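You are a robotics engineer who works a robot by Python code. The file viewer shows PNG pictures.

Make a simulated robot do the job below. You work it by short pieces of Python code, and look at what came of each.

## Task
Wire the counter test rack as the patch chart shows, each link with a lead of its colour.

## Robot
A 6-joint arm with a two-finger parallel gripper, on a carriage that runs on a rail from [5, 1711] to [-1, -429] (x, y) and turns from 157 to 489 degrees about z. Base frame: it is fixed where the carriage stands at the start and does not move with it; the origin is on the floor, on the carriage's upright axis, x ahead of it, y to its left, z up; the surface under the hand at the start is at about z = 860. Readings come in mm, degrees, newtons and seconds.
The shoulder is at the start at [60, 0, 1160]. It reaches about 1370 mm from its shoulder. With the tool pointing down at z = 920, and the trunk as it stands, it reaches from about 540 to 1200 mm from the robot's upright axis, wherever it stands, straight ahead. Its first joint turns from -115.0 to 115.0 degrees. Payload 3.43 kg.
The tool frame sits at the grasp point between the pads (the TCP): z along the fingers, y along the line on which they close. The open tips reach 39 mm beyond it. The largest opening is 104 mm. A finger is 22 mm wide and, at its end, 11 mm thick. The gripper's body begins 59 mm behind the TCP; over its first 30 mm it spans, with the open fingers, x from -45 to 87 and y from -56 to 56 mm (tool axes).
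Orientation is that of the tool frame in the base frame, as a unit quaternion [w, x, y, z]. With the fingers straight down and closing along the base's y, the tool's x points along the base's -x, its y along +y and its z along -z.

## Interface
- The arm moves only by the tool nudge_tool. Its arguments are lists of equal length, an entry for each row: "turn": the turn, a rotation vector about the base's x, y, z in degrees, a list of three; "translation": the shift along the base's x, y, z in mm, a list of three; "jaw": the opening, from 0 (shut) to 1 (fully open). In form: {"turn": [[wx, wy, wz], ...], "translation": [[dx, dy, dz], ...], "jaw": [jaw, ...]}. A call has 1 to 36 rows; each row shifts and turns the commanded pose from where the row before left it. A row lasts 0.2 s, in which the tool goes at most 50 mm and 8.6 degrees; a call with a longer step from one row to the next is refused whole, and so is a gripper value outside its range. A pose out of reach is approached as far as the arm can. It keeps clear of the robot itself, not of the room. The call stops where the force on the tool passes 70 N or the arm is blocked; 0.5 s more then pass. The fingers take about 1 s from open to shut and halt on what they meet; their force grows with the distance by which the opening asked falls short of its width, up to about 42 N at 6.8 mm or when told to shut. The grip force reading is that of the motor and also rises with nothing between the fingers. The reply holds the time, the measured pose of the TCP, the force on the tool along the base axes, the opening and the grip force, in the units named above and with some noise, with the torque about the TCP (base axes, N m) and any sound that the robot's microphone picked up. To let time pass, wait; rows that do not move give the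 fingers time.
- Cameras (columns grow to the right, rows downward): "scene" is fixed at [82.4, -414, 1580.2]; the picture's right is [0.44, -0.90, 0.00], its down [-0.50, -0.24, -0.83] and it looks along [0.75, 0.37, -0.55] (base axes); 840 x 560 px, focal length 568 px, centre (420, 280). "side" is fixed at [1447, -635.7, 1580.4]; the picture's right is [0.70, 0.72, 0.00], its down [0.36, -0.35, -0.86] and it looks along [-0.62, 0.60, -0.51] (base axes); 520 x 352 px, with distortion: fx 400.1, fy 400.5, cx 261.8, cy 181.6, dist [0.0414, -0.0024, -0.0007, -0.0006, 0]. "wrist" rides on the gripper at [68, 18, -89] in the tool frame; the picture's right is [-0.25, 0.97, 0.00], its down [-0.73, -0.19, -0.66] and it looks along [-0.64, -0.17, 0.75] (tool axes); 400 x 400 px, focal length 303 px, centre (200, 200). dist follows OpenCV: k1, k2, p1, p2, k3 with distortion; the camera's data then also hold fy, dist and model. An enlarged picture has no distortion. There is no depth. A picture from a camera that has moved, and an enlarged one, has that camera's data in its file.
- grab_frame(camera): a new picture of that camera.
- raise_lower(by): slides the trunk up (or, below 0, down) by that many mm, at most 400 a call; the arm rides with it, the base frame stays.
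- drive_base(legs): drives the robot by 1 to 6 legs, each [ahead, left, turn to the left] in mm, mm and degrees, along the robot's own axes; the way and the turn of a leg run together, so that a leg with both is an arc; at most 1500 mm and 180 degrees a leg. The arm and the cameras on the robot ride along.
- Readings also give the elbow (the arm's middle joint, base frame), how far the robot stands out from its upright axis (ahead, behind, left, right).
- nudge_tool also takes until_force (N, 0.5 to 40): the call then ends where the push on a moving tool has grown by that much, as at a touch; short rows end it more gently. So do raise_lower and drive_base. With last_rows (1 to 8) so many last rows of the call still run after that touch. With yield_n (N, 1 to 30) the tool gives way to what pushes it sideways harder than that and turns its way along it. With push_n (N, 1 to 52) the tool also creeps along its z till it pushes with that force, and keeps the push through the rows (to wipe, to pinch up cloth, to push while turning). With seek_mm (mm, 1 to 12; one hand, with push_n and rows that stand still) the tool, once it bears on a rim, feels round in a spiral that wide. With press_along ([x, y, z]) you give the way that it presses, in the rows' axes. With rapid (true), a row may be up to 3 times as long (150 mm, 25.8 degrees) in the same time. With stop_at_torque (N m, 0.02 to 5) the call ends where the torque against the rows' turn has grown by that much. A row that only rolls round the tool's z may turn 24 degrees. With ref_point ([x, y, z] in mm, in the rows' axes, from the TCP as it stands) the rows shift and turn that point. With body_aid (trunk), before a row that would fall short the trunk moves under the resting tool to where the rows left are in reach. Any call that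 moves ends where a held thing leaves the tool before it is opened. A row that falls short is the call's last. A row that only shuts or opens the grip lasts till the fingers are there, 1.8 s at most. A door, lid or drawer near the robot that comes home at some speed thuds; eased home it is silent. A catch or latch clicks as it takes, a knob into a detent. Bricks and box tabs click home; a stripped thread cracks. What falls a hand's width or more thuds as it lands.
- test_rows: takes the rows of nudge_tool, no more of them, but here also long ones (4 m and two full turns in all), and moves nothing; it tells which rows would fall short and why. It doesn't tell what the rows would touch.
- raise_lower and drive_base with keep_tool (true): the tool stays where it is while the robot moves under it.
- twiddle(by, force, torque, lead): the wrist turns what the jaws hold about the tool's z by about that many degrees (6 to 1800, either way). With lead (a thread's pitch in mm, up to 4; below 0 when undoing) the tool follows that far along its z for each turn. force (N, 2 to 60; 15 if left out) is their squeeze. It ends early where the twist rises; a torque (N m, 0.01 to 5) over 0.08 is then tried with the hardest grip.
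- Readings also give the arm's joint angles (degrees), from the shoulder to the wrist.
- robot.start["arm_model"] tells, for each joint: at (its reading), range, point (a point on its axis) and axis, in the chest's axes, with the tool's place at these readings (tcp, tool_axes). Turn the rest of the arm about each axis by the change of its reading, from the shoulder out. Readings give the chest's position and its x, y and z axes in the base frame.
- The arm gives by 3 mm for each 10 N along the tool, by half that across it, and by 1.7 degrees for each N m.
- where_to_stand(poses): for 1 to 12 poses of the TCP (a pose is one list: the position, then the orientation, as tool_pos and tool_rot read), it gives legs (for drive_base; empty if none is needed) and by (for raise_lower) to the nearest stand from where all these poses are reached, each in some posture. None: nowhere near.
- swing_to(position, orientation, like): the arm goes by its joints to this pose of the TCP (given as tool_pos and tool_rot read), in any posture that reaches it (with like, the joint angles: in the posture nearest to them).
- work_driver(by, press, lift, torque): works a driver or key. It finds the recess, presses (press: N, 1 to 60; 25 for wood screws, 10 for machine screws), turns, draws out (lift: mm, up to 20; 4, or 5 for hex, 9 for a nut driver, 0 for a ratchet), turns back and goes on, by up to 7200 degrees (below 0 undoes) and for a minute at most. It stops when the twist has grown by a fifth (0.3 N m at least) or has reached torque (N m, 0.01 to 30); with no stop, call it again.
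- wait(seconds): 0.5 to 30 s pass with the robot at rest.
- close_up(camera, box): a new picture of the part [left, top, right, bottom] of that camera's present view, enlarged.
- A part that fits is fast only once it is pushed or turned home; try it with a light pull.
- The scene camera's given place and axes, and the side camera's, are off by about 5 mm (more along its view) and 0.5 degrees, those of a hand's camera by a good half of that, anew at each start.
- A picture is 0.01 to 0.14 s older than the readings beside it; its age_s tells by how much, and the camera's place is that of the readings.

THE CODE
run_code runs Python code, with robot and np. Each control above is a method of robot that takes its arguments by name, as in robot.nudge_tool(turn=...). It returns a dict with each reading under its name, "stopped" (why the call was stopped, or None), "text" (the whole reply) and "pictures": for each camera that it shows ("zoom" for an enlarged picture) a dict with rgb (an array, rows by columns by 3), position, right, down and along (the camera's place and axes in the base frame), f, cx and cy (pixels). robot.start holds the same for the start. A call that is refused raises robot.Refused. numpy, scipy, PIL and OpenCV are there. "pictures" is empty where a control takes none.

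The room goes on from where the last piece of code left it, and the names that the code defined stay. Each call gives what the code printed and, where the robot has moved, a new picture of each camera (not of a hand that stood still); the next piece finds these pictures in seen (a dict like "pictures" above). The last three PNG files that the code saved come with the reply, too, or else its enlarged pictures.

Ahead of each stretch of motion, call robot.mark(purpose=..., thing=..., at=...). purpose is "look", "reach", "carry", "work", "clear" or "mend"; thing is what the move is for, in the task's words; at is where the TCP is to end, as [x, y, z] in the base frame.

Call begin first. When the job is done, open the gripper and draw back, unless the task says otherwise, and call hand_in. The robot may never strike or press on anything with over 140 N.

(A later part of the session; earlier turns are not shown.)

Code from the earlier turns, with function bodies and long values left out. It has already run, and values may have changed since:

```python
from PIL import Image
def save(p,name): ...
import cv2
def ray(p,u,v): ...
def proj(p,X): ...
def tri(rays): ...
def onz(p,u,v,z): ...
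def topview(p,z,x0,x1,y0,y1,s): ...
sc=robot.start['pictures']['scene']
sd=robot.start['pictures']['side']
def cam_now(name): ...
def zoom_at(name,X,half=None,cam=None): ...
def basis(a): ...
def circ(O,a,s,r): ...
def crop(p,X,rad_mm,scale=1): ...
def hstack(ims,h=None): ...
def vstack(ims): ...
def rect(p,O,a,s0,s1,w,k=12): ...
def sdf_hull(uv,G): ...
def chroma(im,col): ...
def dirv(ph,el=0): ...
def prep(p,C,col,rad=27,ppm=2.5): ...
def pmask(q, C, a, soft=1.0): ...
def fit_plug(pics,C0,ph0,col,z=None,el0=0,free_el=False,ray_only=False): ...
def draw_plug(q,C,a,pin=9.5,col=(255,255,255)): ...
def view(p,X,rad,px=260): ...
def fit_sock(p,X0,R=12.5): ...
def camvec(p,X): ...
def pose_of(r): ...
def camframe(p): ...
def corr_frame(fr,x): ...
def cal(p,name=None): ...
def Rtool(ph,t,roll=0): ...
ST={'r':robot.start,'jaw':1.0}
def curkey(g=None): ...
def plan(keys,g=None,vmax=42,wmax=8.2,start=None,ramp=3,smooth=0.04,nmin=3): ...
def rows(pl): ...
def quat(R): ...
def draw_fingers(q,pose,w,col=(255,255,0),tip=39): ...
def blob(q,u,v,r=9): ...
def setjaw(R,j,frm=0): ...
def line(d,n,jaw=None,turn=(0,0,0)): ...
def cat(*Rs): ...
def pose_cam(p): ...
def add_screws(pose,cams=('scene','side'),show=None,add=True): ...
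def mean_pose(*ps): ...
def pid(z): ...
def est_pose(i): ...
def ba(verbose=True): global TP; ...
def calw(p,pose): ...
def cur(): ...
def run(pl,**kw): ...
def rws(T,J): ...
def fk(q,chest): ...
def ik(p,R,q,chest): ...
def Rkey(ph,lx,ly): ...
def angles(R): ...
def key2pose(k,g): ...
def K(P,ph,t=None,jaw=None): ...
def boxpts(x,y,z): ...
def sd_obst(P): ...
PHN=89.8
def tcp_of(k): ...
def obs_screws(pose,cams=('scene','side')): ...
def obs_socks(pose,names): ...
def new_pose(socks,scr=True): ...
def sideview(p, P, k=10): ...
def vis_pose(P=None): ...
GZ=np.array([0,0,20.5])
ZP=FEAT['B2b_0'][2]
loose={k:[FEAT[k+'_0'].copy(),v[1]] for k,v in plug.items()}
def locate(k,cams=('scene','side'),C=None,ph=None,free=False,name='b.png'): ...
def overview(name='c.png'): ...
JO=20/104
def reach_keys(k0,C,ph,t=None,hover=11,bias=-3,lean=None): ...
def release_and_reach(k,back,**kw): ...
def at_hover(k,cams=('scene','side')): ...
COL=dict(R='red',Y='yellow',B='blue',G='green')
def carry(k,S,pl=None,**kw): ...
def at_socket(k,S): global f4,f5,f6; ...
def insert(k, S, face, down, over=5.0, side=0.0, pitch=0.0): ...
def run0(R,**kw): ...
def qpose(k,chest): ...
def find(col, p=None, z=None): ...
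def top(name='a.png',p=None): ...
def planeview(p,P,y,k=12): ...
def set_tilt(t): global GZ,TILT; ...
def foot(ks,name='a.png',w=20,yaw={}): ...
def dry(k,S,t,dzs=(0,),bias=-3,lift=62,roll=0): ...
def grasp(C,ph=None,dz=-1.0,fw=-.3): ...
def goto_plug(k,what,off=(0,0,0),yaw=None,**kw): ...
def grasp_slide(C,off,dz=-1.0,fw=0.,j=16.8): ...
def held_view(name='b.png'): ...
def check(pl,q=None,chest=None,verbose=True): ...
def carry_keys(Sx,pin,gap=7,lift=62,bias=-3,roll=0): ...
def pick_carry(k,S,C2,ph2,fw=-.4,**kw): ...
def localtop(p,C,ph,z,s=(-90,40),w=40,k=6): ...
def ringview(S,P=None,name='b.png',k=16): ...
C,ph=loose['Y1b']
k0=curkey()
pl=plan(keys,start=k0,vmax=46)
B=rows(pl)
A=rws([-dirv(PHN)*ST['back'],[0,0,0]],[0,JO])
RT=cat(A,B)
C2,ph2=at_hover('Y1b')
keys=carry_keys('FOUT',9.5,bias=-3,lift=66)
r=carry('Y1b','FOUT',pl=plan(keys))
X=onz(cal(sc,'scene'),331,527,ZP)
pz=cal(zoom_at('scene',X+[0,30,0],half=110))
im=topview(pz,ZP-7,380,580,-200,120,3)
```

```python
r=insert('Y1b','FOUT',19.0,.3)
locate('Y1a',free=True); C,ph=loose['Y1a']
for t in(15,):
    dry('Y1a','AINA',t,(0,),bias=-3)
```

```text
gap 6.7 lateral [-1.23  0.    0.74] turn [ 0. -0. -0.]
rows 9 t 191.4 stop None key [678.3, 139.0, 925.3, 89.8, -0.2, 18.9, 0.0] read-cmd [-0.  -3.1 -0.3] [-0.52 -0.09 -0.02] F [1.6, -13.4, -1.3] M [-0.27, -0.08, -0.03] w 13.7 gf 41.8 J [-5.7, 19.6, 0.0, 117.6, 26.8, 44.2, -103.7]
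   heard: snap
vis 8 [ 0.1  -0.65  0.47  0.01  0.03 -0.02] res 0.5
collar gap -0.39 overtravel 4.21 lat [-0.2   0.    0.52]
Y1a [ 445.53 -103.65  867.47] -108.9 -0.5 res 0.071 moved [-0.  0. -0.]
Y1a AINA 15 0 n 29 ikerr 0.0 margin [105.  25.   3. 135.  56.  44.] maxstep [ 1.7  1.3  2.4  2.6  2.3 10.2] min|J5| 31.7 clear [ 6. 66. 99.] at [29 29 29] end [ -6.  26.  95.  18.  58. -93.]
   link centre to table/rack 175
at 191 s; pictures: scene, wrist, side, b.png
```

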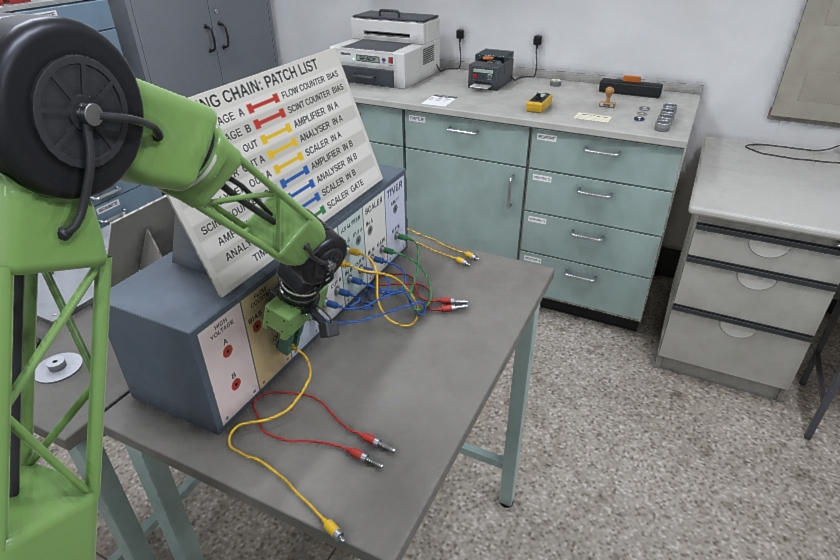

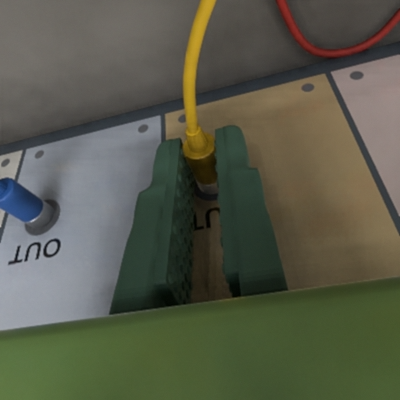

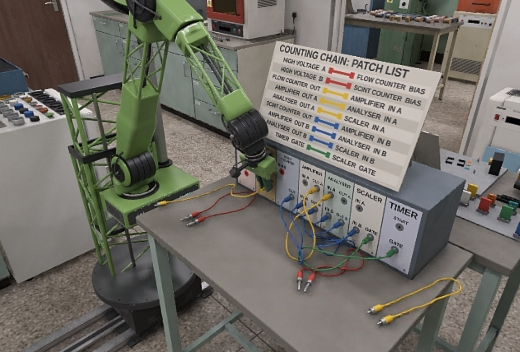

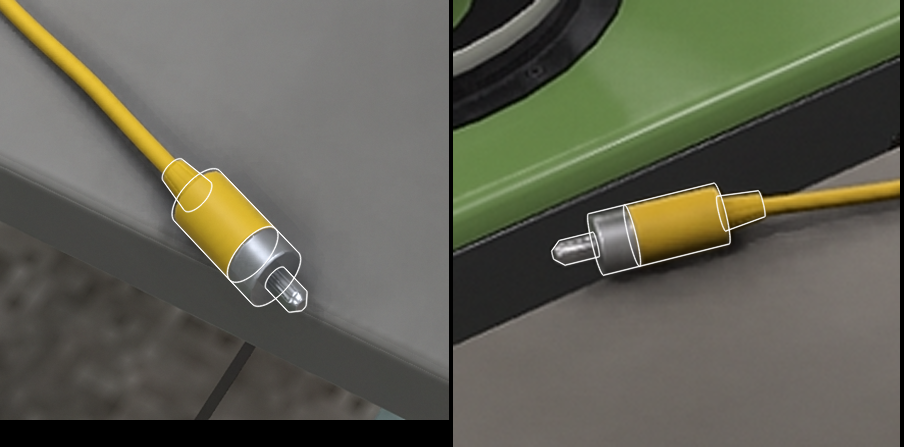

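```python
set_tilt(15); loose['Y1a'][0][2]=867.3; C,ph=loose['Y1a']
C2,ph2=goto_plug('Y1a','second',bias=-3,hover=13); assert np.linalg.norm(C2-C)<2
k=curkey(); d=(C+C2)/2+dirv(k[3])*-.3+[0,0,-.9]-k[:3]; h=np.array([d[0],d[1],0]); zz_=np.array([0,0,d[2]])
r=run(rws([h*.9+zz_*.3,h*.1+zz_*.34,zz_*.22,zz_*.1,zz_*.04,[0,0,0],[0,0,0]],[JO]*4+[16.8/104]*2+[0])); assert 11.5<r['grip_width']<15.5
print((held_view()-C).round(2))
```

```text
n 29 ikerr 0.02 margin [105.  24.   3. 137.  66.  46.] maxstep [ 1.1  1.3  1.4  2.5  2.4 10.3] min|J5| 33.6 clear [ 3. 57. 95.] at [0 0 0] end [  7.   9. 144. -27.  34. 126.]
   link centre to table/rack 164
rows 31 t 198.3 stop None key [445.5, -103.6, 880.3, -108.9, -4.9, -14.2, 0.2] read-cmd [-2.5  1.4  0.1] [0.3  0.21 0.35] F [-0.5, 0.1, -0.1] M [0.03, 0.03, -0.03] w 19.7 gf 0.0 J [6.6, 9.1, 0.0, 143.6, -26.7, 33.6, 125.0]
vis 4 [-0.05 -0.26  0.12  0.02 -0.01  0.  ] res 0.9
vis-cmd [-2.36  0.85 -0.04] [ 0.36 -0.19  0.24]
wrist fit [-0.31  1.56  0.  ] -0.2 0.103 G-C [-2.05 -0.7  12.97]
rows 7 t 200.5 stop None key [445.5, -102.6, 866.4, -108.6, -5.1, -13.9, 0.0] read-cmd [ 2.5 -0.3  1.8] [ 0.07 -0.2  -0.36] F [-0.1, 0.7, 0.0] M [-0.01, 0.0, -0.01] w 13.5 gf 42.1 J [6.6, 10.6, 0.0, 144.2, -28.3, 31.7, 127.3]
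   mean force: [0.19, 0.0, 2.0]
vis 4 [-0.04 -0.27 -0.18 -0.    0.    0.  ] res 0.7
[ 1.85  0.16 -0.16]
at 201 s; pictures: scene, wrist, side, a.png, b.png
```

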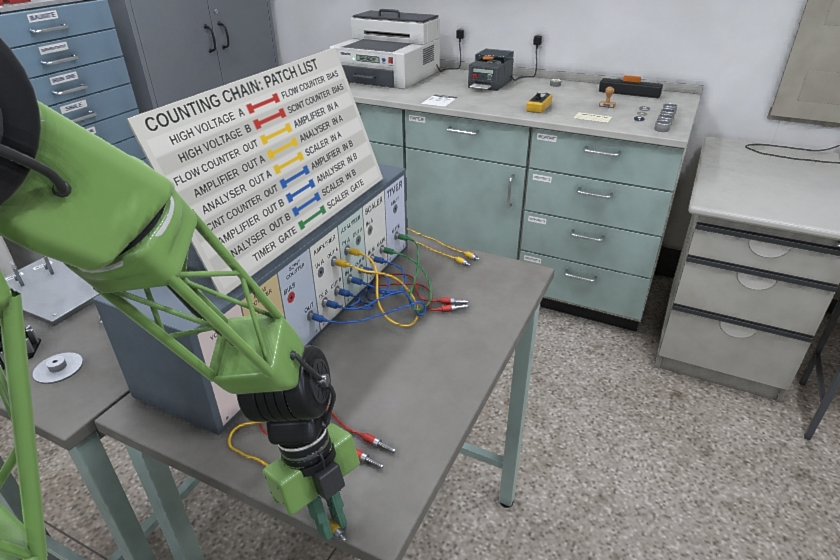

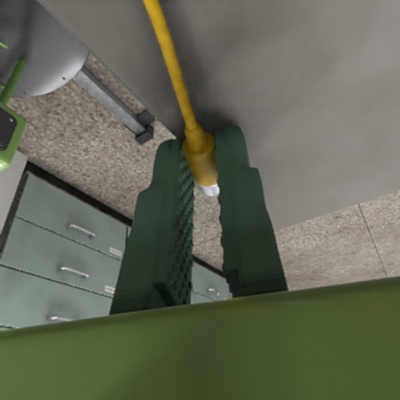

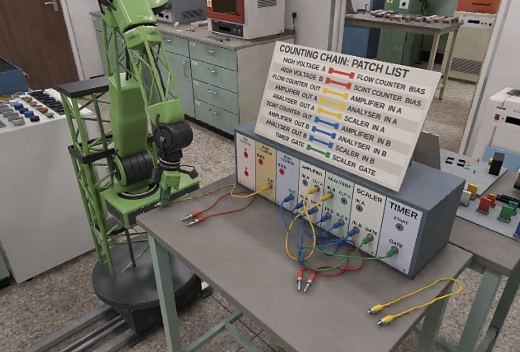

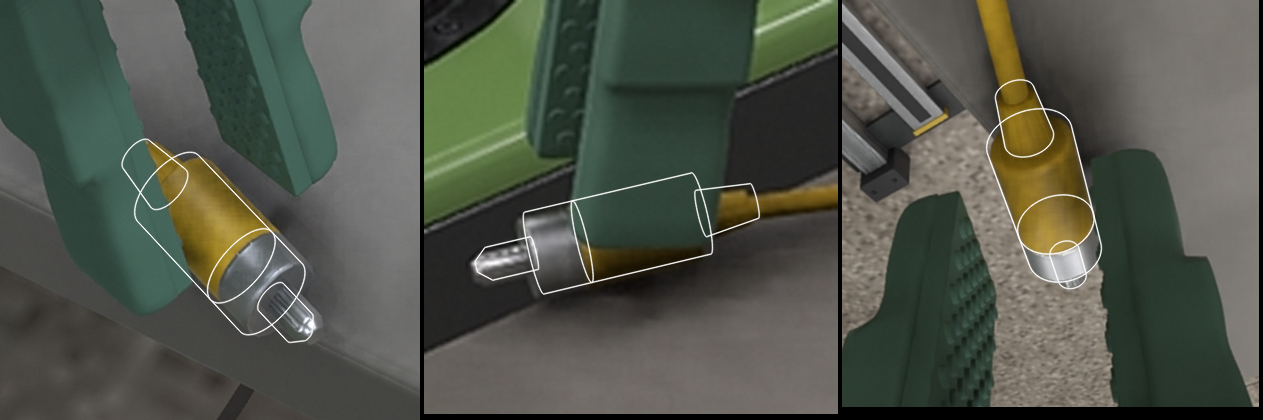

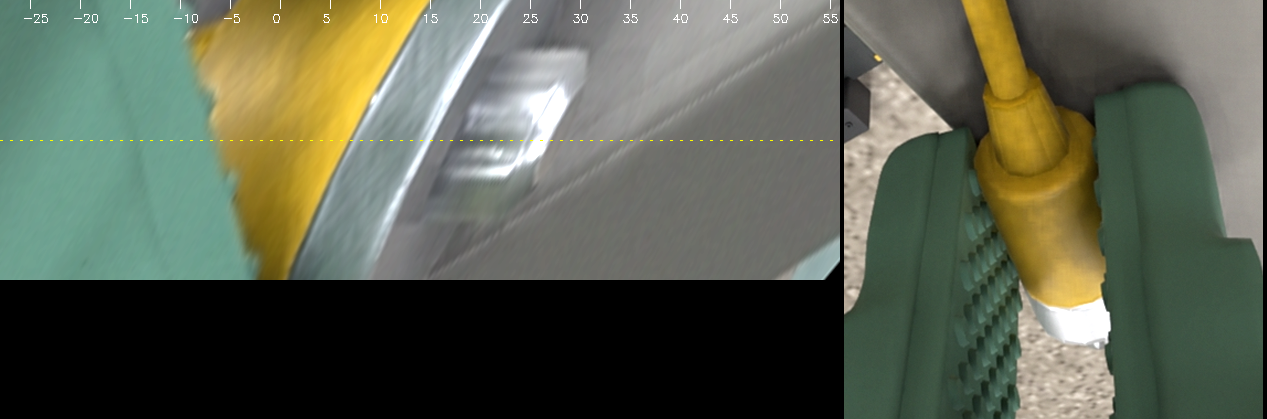

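```python
keys=carry_keys('AINA',9.5,bias=-2,lift=100); keys[1][:3]=[490,-100,945]; keys[2][:3]=[660,-50,1003]; keys[3][:3]=[800,55,1004]
r=carry('Y1a','AINA',pl=plan(keys)); assert r['stopped'] is None; at_socket('Y1a','AINA'); ringview('AINA')
```

```text
n 28 ikerr 0.0 margin [104.  24.   3. 136.  54.  45.] maxstep [ 1.2  1.6  2.8  3.3  3.1 11.1] min|J5| 31.7 clear [ 23.  82. 113.] at [28 28 28] end [ -4.  26.  95.  18.  59. -95.]
   link centre to table/rack 179
rows 28 t 206.6 stop None key [818.2, 118.6, 995.3, 89.8, 0.1, 15.0, 0.0] read-cmd [ 2.2 -0.2  1.2] [ 0.12  0.39 -0.24] F [-0.3, -0.6, 0.5] M [0.0, -0.02, -0.03] w 14.2 gf 42.6 J [-4.3, 26.1, 0.0, 95.0, 17.6, 59.2, -94.2]
vis 8 [-0.21 -0.09  0.34 -0.    0.03 -0.02] res 0.7
vis-cmd [ 2.09 -1.18  0.79] [-0.39 -0.25  0.09]
socket-G [-1.97 35.68 -1.19] [89.41 -0.2  15.08]
at 207 s; pictures: scene, wrist, side, a.png, b.png
```

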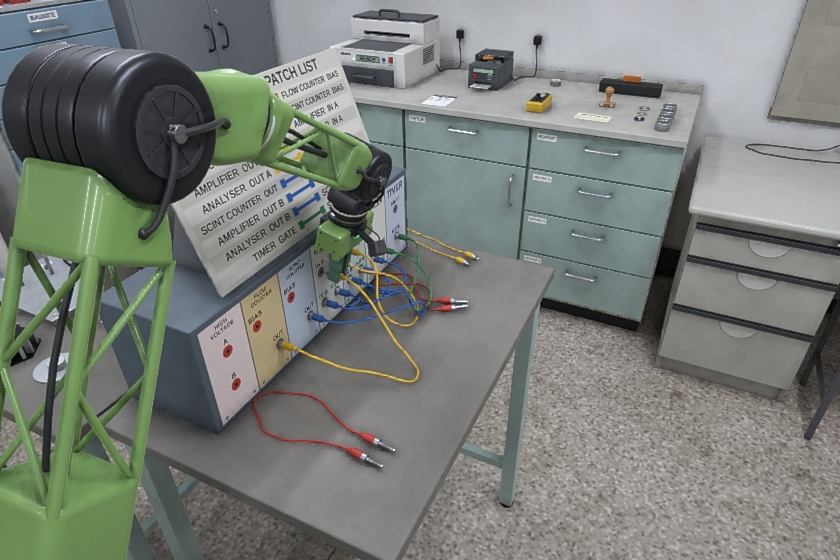

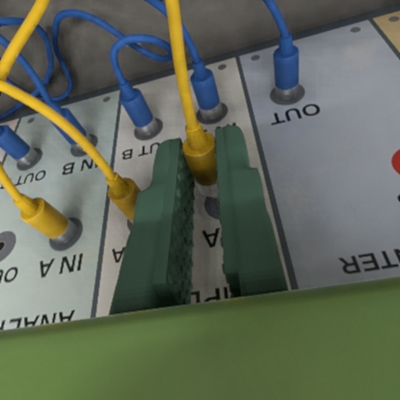

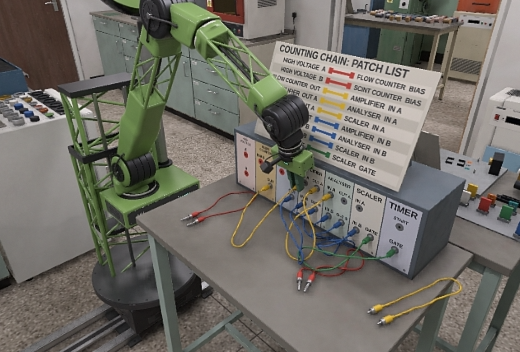

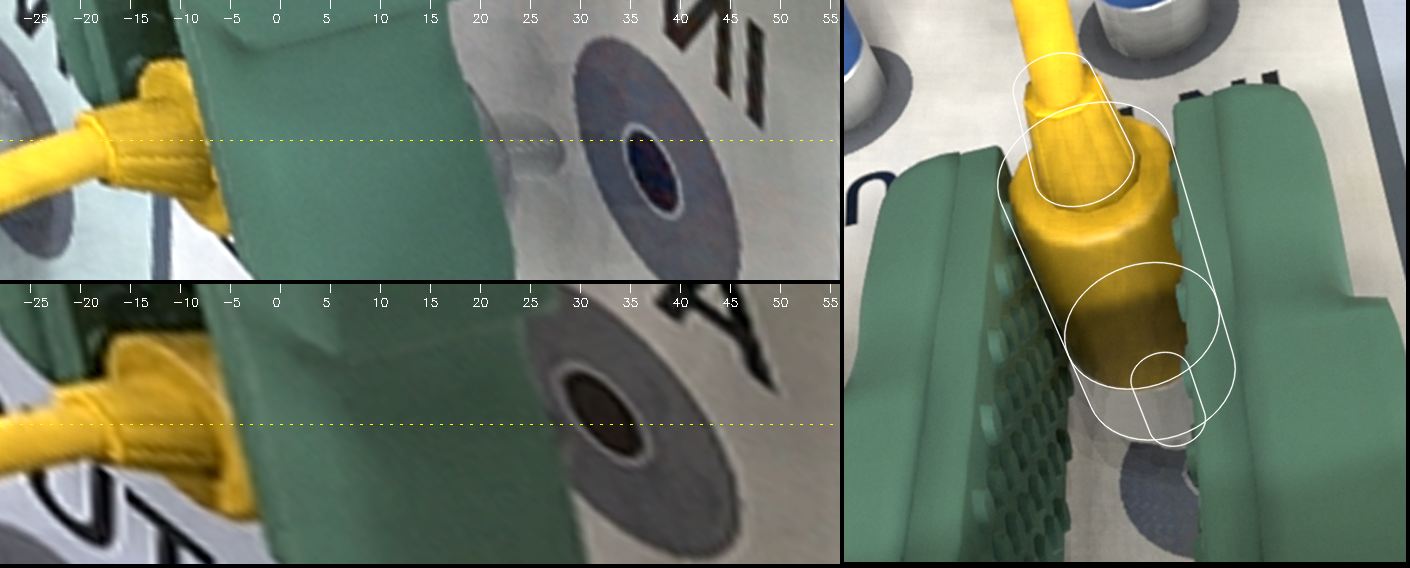

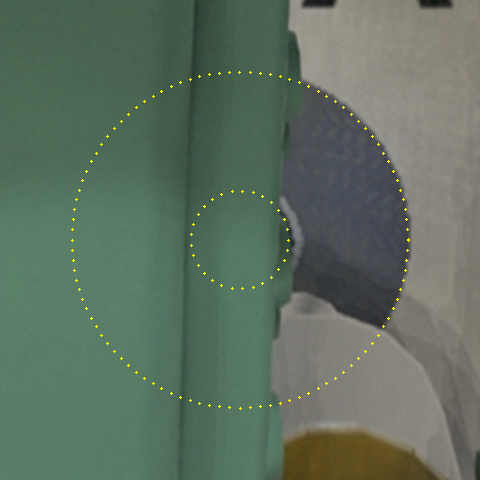

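```python
r=insert('Y1a','AINA',18.5,.5)
im=vstack([locate('R2a'),locate('R2b')]); Image.fromarray(im).save('b.png')
def carve(box,cols='YBGR',step=2.5):
    X=np.mean(box,1); ps=[cal(zoom_at('scene',X,half=130)),cal(zoom_at('side',X,half=90))]
    g=np.stack(np.meshgrid(*[np.arange(a,b,step) for a,b in box],indexing='ij'),-1).reshape(-1,3); out={}
    UV=[np.round(proj(p,g)-.5).astype(int) for p in ps]
    for c in cols:
        ok=np.ones(len(g),bool)
        for p,uv in zip(ps,UV):
            im=np.asarray(p['rgb']).astype(np.uint8); m=chroma(im,c)>{'B':.36,'R':.4,'Y':.45,'G':.26}[c]; H,Wd=m.shape
            ok&=(uv[:,0]>=0)&(uv[:,0]<Wd)&(uv[:,1]>=0)&(uv[:,1]<H); ok&=m[np.clip(uv[:,1],0,H-1),np.clip(uv[:,0],0,Wd-1)]
        out[c]=g[ok]
    return out
V=carve(np.array([[880,1130],[-90,135],[860,1010]]))
def showcarve(V,name='a.png',x0=860,x1=1150,y0=-110,y1=150):
    s=3; im=np.full(((y1-y0)*s,(x1-x0)*s,3),60,np.uint8); im2=np.full(((y1-y0)*s,170*s,3),60,np.uint8)
    for c,P_ in V.items():
        col=np.array({'B':(60,110,255),'R':(255,50,50),'Y':(255,220,0),'G':(0,220,90)}[c])
        for p in P_[np.argsort(P_[:,2])]:
            cv2.circle(im,(int((p[0]-x0)*s),int((y1-p[1])*s)),3,(col*np.clip(.4+(p[2]-860)/110,0,1)).tolist(),-1); cv2.circle(im2,(int((p[2]-850)*s),int((y1-p[1])*s)),2,col.tolist(),-1)
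    for x in range(x0+40,x1,50): im[::6,(x-x0)*s]=255; cv2.putText(im,str(x),((x-x0)*s+2,12),0,.4,(255,255,255),1)
    for zz in range(860,1020,20): im2[::6,(zz-850)*s]=255; cv2.putText(im2,str(zz),((zz-850)*s+2,12),0,.4,(255,255,255),1)
    for y in range(-100,y1,50): im[(y1-y)*s,::6]=255; im2[(y1-y)*s,::6]=255; cv2.putText(im,str(y),(2,(y1-y)*s-2),0,.4,(255,255,255),1)
    Image.fromarray(hstack([im,im2])).save(name)
showcarve(V)
BOXES={'body':([-23,-56,-112],[23,56,-59]),'block':([-45,-18,-100],[-23,18,-66]),'cam':([50,0,-118],[88,38,-72]),'arm':([23,0,-112],[60,25,-95]),'fing':([-13,-27,-59],[13,27,-2])}
def cable_clear(k,V,cols='YBG'):
    p,R=key2pose(k,GZ); out={}
    for nme,(lo,hi) in BOXES.items():
        best=(1e9,None)
        for c in cols:
            if not len(V[c]): continue
            L=(V[c]-p)@R; d=np.maximum(np.array(lo)-L,L-np.array(hi)); d=np.linalg.norm(np.maximum(d,0),axis=1)+np.minimum(d.max(1),0); i=d.argmin()
            if d[i]<best[0]: best=(round(d[i]),c,V[c][i].round().tolist())
        out[nme]=best
    return out
for k in('R2a','R2b'): print(k,cable_clear(K(*loose[k]),V))
```

```text
gap 7.7 lateral [-2.26  0.01 -0.73] turn [-0.  0.  0.]
rows 9 t 208.6 stop None key [819.4, 134.3, 996.0, 89.3, -0.3, 14.7, 0.0] read-cmd [ 1.4 -4.8  0.6] [-0.37  0.14 -0.04] F [-0.2, -12.4, 0.2] M [-0.24, 0.01, 0.01] w 14.2 gf 41.9 J [-5.8, 26.1, 0.0, 95.0, 17.2, 58.8, -92.5]
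   heard: snap
vis 8 [-1.14  0.14  0.28  0.01 -0.01 -0.01] res 0.9
collar gap -0.09 overtravel 4.51 lat [-0.24  0.    0.08]
R2a [973.91 -40.53 867.09] -52.4 0 res 0.123 moved [0.1 0.  0. ]
R2b [999.7  -27.96 867.09] -70.2 0 res 0.124 moved [0. 0. 0.]
R2a {'body': (-5, 'Y', [985.0, -10.0, 992.0]), 'block': (8, 'Y', [1008.0, -42.0, 970.0]), 'cam': (-11, 'B', [940.0, 45.0, 960.0]), 'arm': (0, 'B', [920.0, 30.0, 970.0]), 'fing': (3, 'G', [975.0, 2.0, 930.0])}
R2b {'body': (-7, 'Y', [988.0, -12.0, 990.0]), 'block': (-11, 'Y', [1005.0, -32.0, 975.0]), 'cam': (-6, 'B', [970.0, 72.0, 945.0]), 'arm': (18, 'B', [965.0, 60.0, 945.0]), 'fing': (3, 'G', [962.0, -5.0, 932.0])}
at 209 s; pictures: scene, wrist, side, b.png, a.png
```

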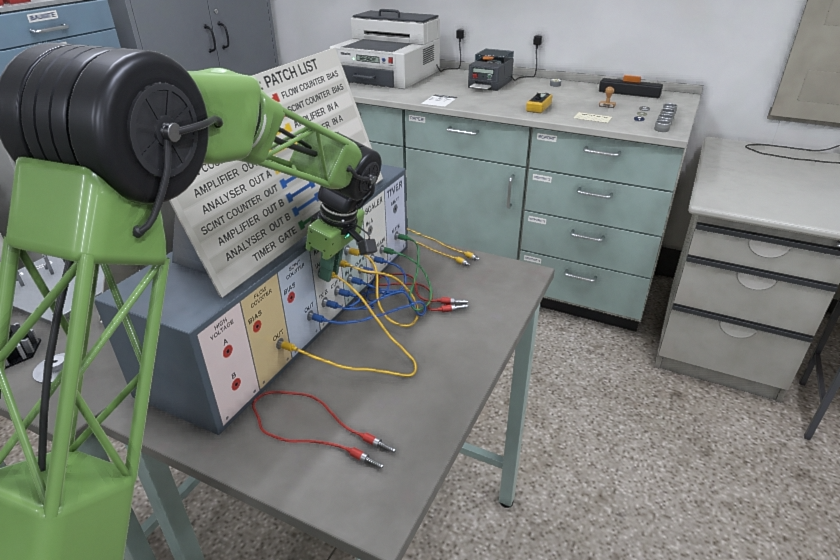

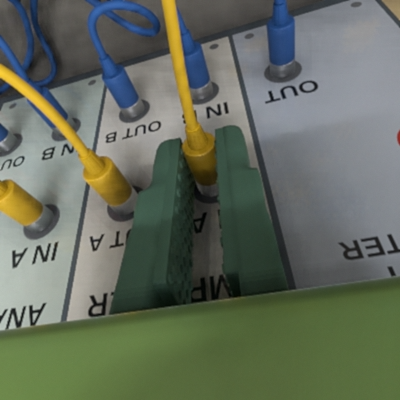

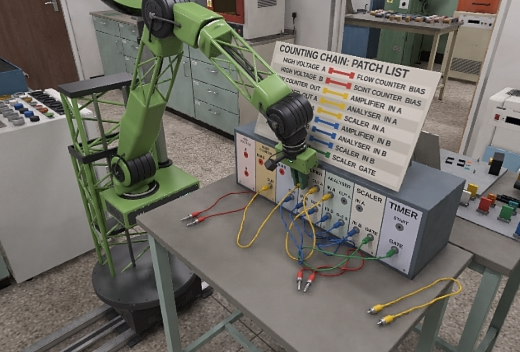

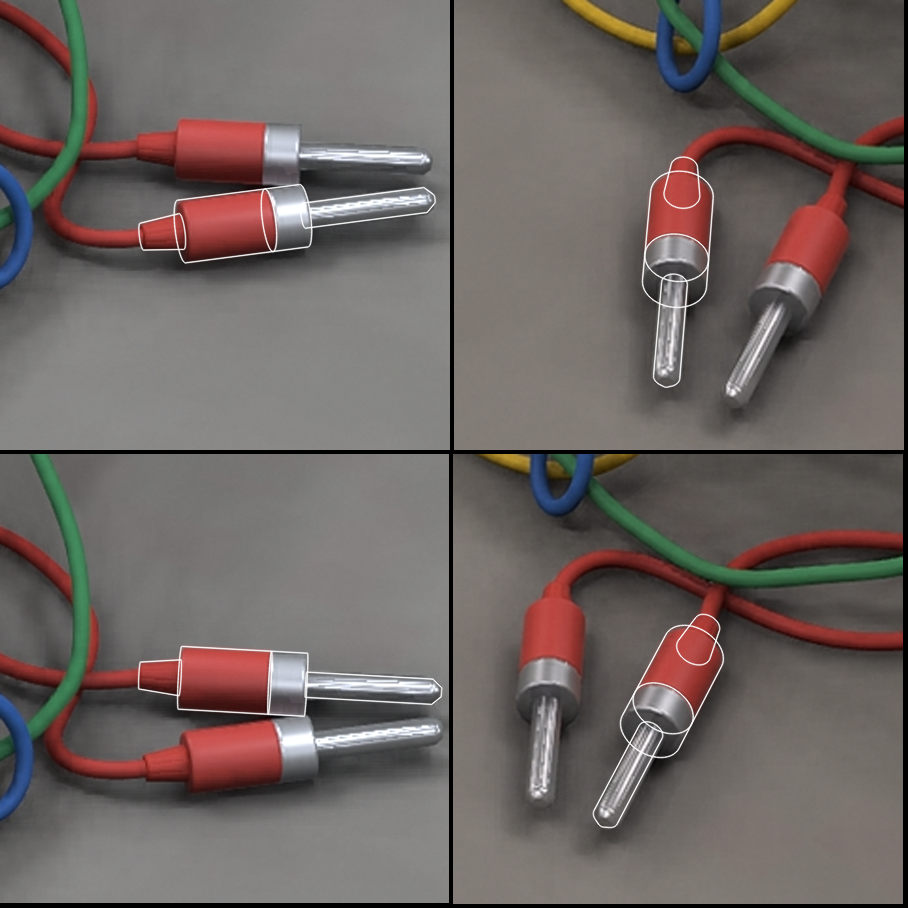

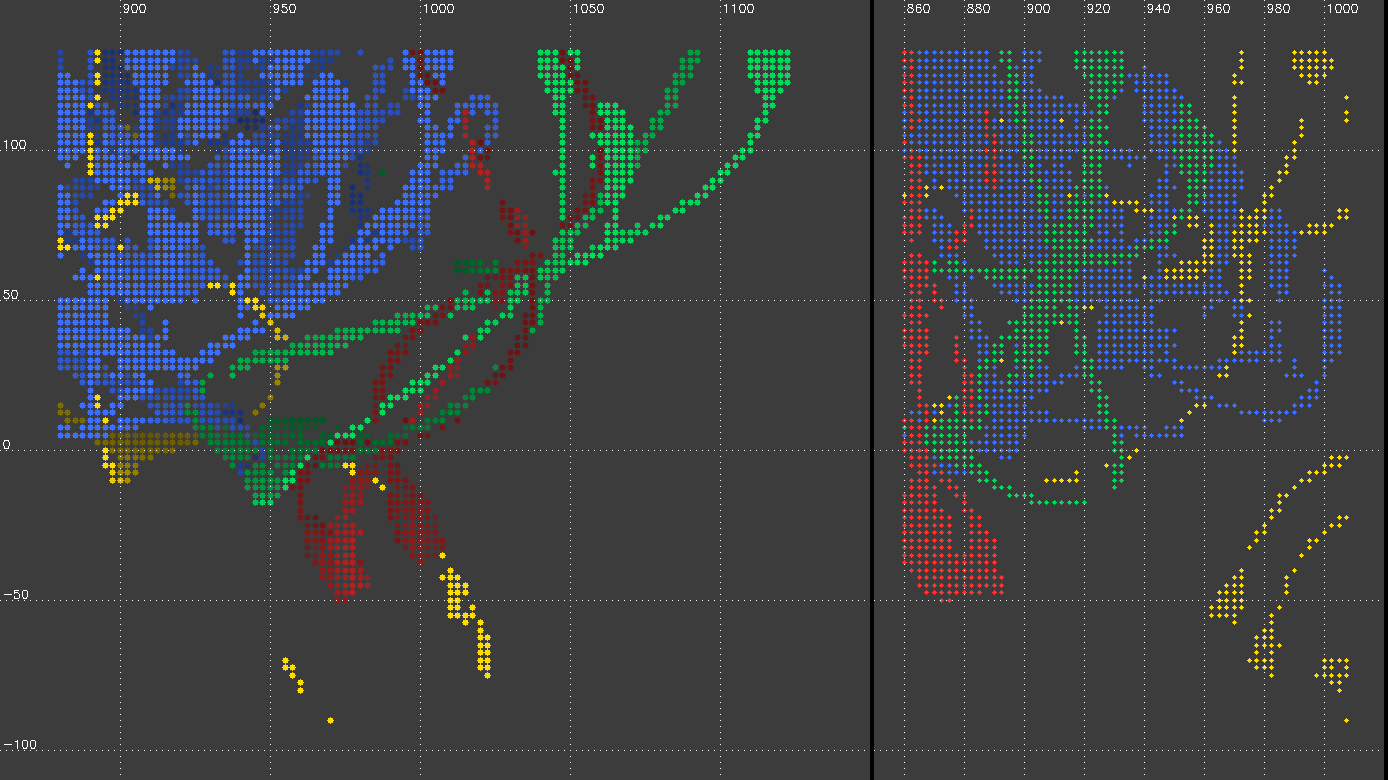

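```python
set_tilt(15); C,ph=loose['R2b']
def go_keys(k,what,edit=None,**kw):
    C,ph=loose[k]; k0=curkey(); k0[:3]-=dirv(PHN)*ST['back']; k0[6]=JO; keys=reach_keys(k0,C,ph,**kw)
    for i,v in(edit or {}).items(): keys[i][:3]=v
    print(np.round(keys,0)); pl=plan(keys,start=k0,vmax=45); Q,cl=check(pl); assert cl[2:].min()>3
    B=rows(pl); B['jaw']=[JO]*len(B['jaw']); R=cat(rws([-dirv(PHN)*ST['back'],[0,0,0]],[0,JO]),B); t=robot.test_rows(**R)['text']; assert t.startswith('every'),t
    robot.mark(purpose='reach',thing=f'{COL[k[0]]} lead, {what} plug',at=tcp_of(K(C,ph)))
    r=run(R); assert r['stopped'] is None; return at_hover(k)
C2,ph2=go_keys('R2b','first',edit={1:[845,70,1032],2:[945,-25,1005],3:[997,-31,930]},bias=0)
assert np.linalg.norm(C2-C)<2.5
```

```text
[[ 818.  128. 1019.   89.   -0.   15.    0.]
 [ 845.   70. 1032.   67.    1.   11.    0.]
 [ 945.  -25. 1005.   10.    2.    0.    0.]
 [ 997.  -31.  930.  -51.    4.  -11.    0.]
 [1000.  -28.  892.  -70.    5.  -14.    0.]
 [1000.  -28.  878.  -70.    5.  -14.    0.]]
n 24 ikerr 0.01 margin [106.  43.  52. 146.  49.  79.] maxstep [1.  1.3 2.  1.8 2.  9.3] min|J5| 56.0 clear [ 7. 66. 90.] at [ 0 24 24] end [ -2.  43.  78. -17.  56.  81.]
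   link centre to table/rack 156
rows 26 t 214.4 stop None key [999.7, -28.0, 878.1, -70.2, 5.1, -14.1, 0.2] read-cmd [-0.3  0.6  0. ] [-0.02  0.02  0.27] F [0.4, -1.0, 0.4] M [0.0, -0.01, -0.03] w 19.8 gf 0.0 J [-1.8, 42.4, 0.0, 78.3, -17.2, 55.7, 80.9]
vis 4 [-0.03 -0.07 -0.17  0.   -0.    0.  ] res 0.3
vis-cmd [-0.71  0.05 -0.56] [0.29 0.08 0.06]
wrist fit [0.1  0.34 0.  ] 0.8 0.143 G-C [-0.8  -0.29 10.44]
at 214 s; pictures: scene, wrist, side, a.png
```

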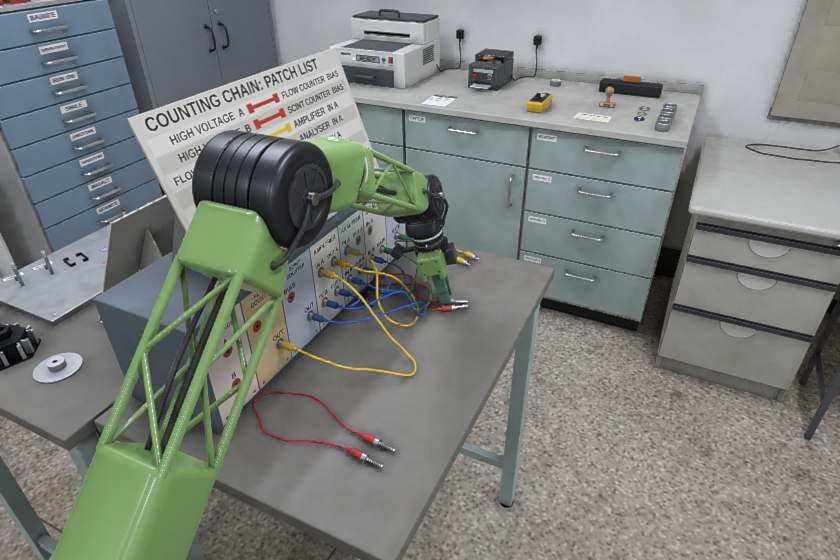

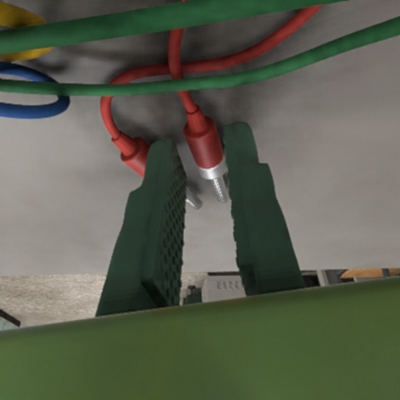

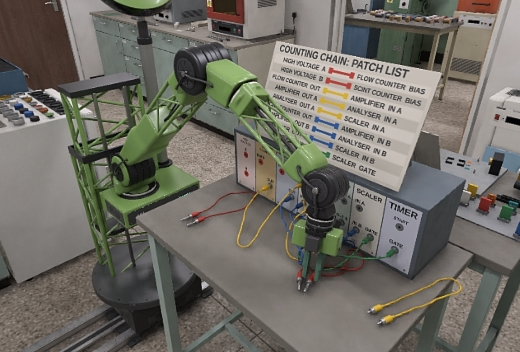

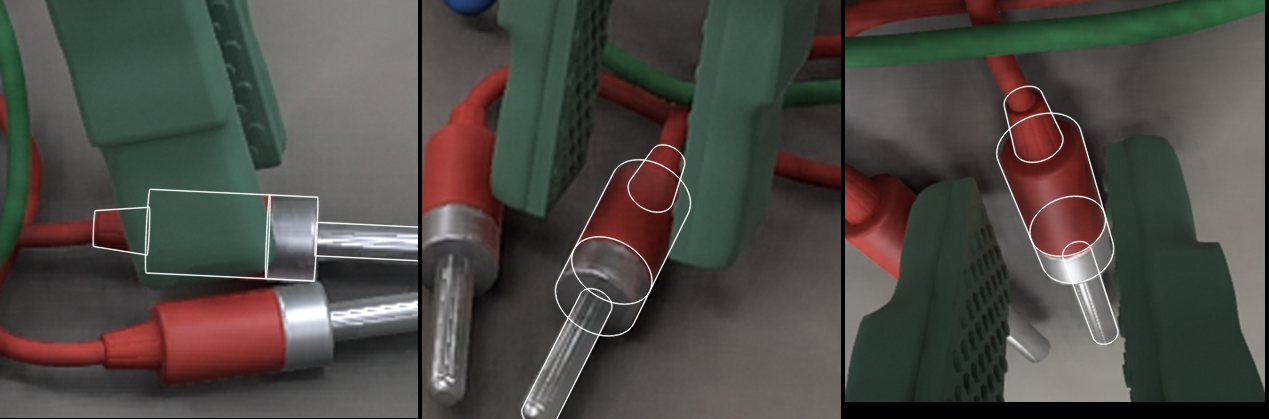

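```python
grasp((C2+C)/2,fw=-.3)
keys=carry_keys('SBIAS',30,bias=0,lift=100); keys[0][:3]+=[0,-3,0]; keys[1][:3]=[980,-80,910]; keys[2][:3]=[850,-105,965]; keys[3][:3]=[738,10,1002]
r=carry('R2b','SBIAS',pl=plan(keys,vmax=32)); assert r['stopped'] is None; at_socket('R2b','SBIAS'); ringview('SBIAS'); ov=overview()
```

```text
rows 6 t 215.8 stop None key [999.6, -27.5, 866.1, -69.9, 5.2, -14.0, 0.0] read-cmd [0.4 0.4 0.4] [ 0.1   0.05 -0.02] F [-0.5, -0.7, 1.7] M [-0.06, 0.04, 0.01] w 13.9 gf 41.7 J [-1.8, 42.9, 0.0, 78.7, -17.3, 54.9, 81.3]
   mean force: [0.39, -0.04, 3.82]
n 24 ikerr 0.0 margin [104.  37.  40. 145.  58.  74.] maxstep [ 1.6  1.8  2.4  1.9  1.  10.3] min|J5| 54.1 clear [38. 63. 85.] at [24  0  0] end [ -3.  19. 107.  19.  54. -98.]
   link centre to table/rack 150
rows 24 t 221.1 stop None key [726.2, 98.3, 995.3, 89.8, 0.1, 15.0, 0.0] read-cmd [ 1.5  0.2 -1. ] [-0.05  0.07 -0.29] F [-0.9, -0.4, 0.2] M [0.03, -0.02, -0.02] w 13.9 gf 42.2 J [-3.3, 19.2, 0.0, 107.3, 18.7, 54.0, -97.3]
vis 8 [-0.19  0.1   0.07 -0.    0.01 -0.01] res 0.5
vis-cmd [ 0.96  0.43 -0.72] [-0.33  0.03  0.06]
socket-G [-0.77 54.57  0.32] [89.47  0.08 15.06]
at 223 s; pictures: scene, wrist, side, a.png, b.png, c.png
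```

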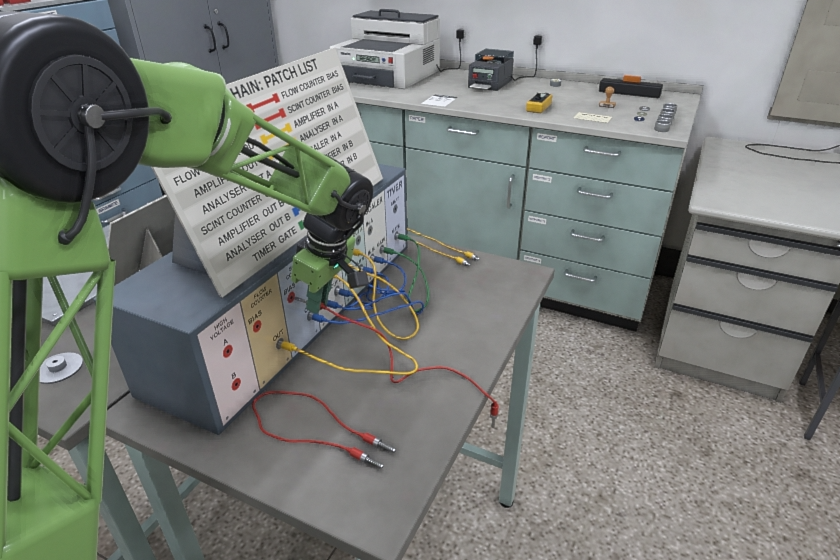

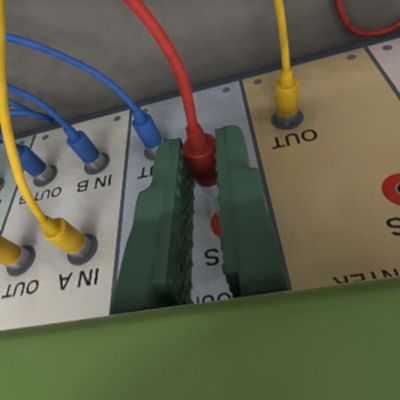

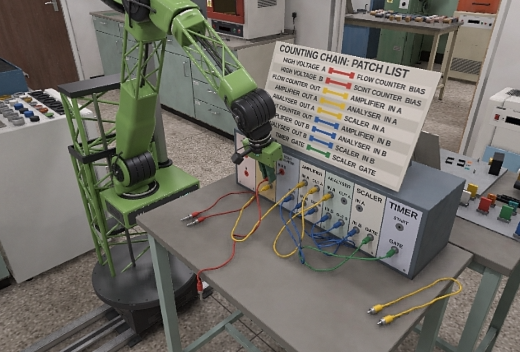

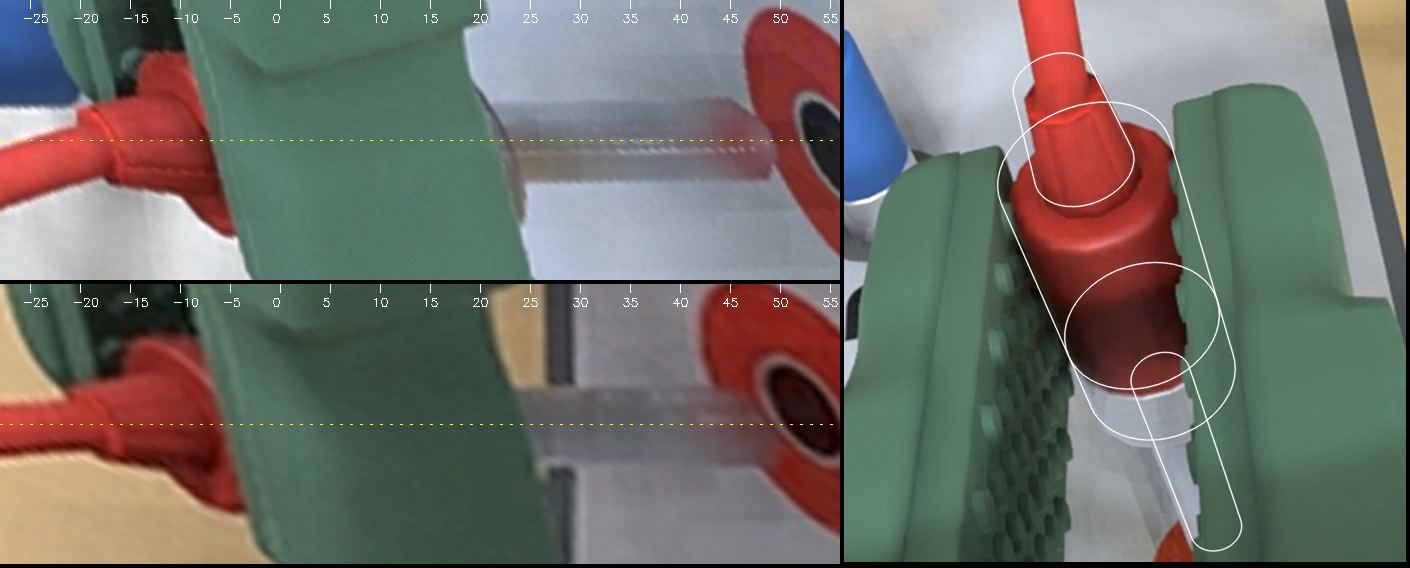

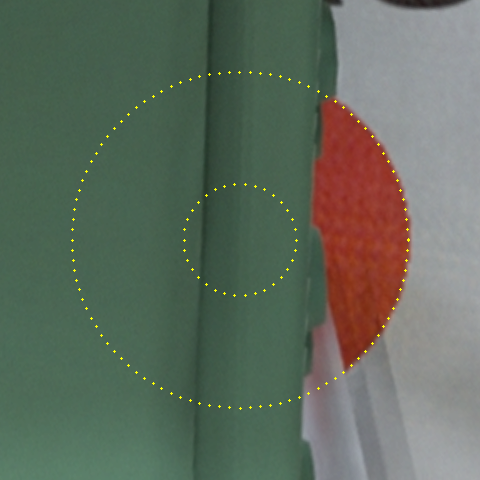

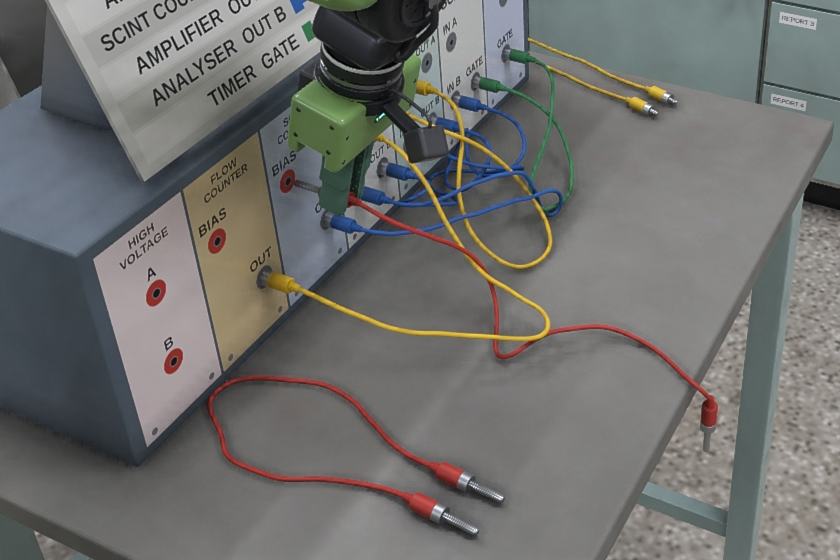

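```python
X=np.array([770,-20,900]); a_=cal(zoom_at('scene',X,half=90)); b_=cal(zoom_at('side',X,half=60))
Image.fromarray(hstack([np.asarray(a_['rgb']).astype(np.uint8),cv2.resize(np.asarray(b_['rgb']).astype(np.uint8),None,fx=1.58,fy=1.58,interpolation=cv2.INTER_CUBIC)])).save('a.png')
X,e_=tri([ray(cal(sc,'scene'),495,408),ray(cal(sd,'side'),200,288)]); print(X,e_)
qa=view(cal(zoom_at('scene',X)),X,65,640); qb=view(cal(zoom_at('side',X)),X,65,640); Image.fromarray(hstack([qa['rgb'],qb['rgb']])).save('b.png'); print(qa['rgb'].shape)
```

```text
[ 791.85088395 -217.77003653  822.19722664] [1.7030864268325554, 1.703086426832708]
(639, 639, 3)
at 223 s; pictures: a.png, b.png
```

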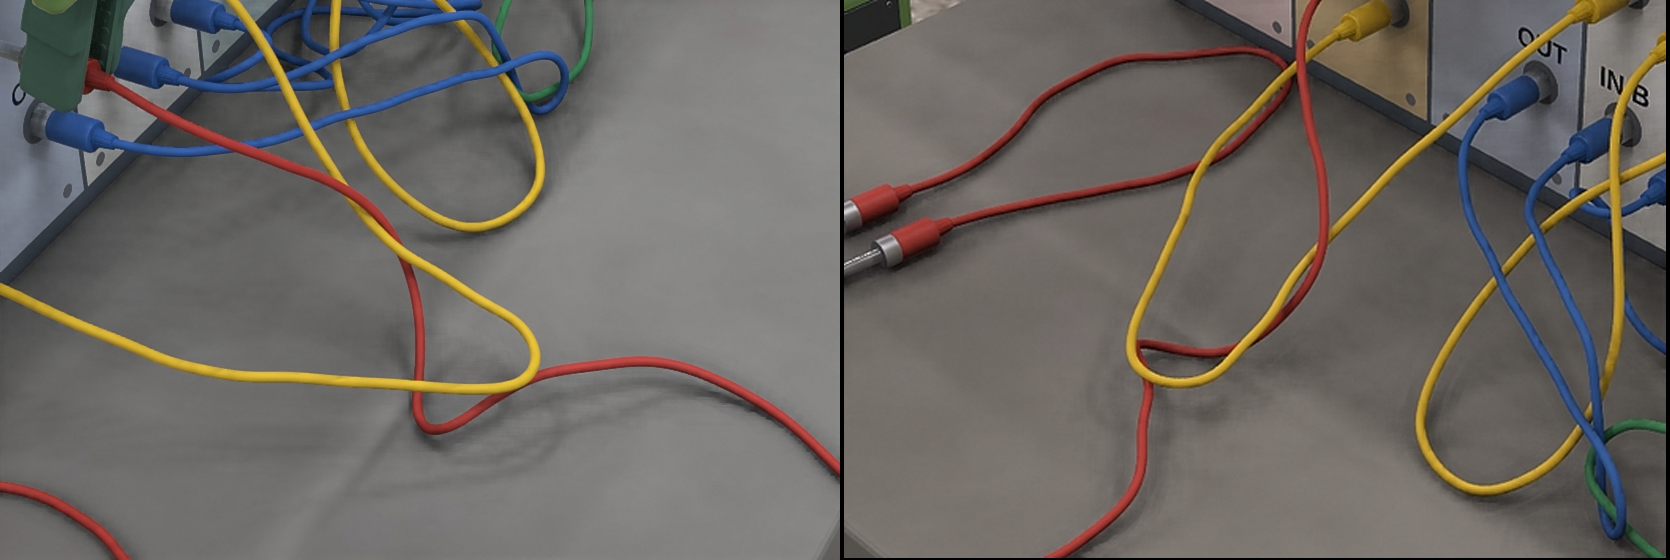

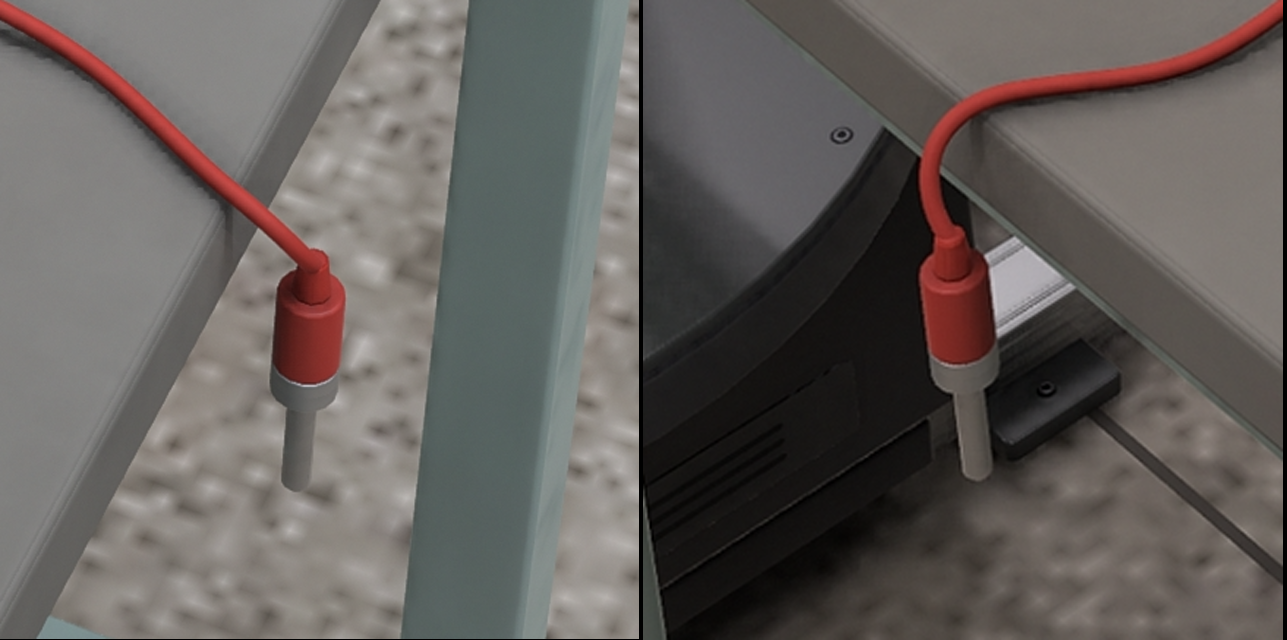

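```python
r=insert('R2b','SBIAS',19.2,.1,over=5.5)
X=np.array([792,-218,822.]); qa=view(cal(zoom_at('scene',X)),X,65,640); qb=view(cal(zoom_at('side',X)),X,65,640); Image.fromarray(hstack([qa['rgb'],qb['rgb']])).save('b.png'); print(qa['rgb'].shape)
P=vis_pose(); G=P[0]+P[1]@GZ; Image.fromarray(vstack([sideview(cal(zoom_at(n_,G)),P) for n_ in('scene','side')])).save('a.png')
```

```text
gap 5.4 lateral [-1.23  0.    0.37] turn [-0.  0.  0.]
rows 13 t 225.8 stop None key [726.0, 139.2, 995.0, 89.5, 0.1, 15.1, 0.0] read-cmd [ 0.5 -4.1  0.1] [-0.44 -0.16  0.1 ] F [2.5, -12.5, -3.8] M [-0.32, -0.04, -0.05] w 13.9 gf 42.1 J [-6.6, 19.2, 0.0, 107.1, 18.1, 53.1, -93.9]
   heard: snap
vis 8 [-0.43 -0.28  0.36 -0.01 -0.   -0.  ] res 0.6
collar gap -0.56 overtravel 4.54 lat [-0.29  0.    0.38]
(639, 639, 3)
vis 8 [-0.43 -0.28  0.36 -0.01 -0.   -0.  ] res 0.6
at 226 s; pictures: scene, wrist, side, b.png, a.png
```

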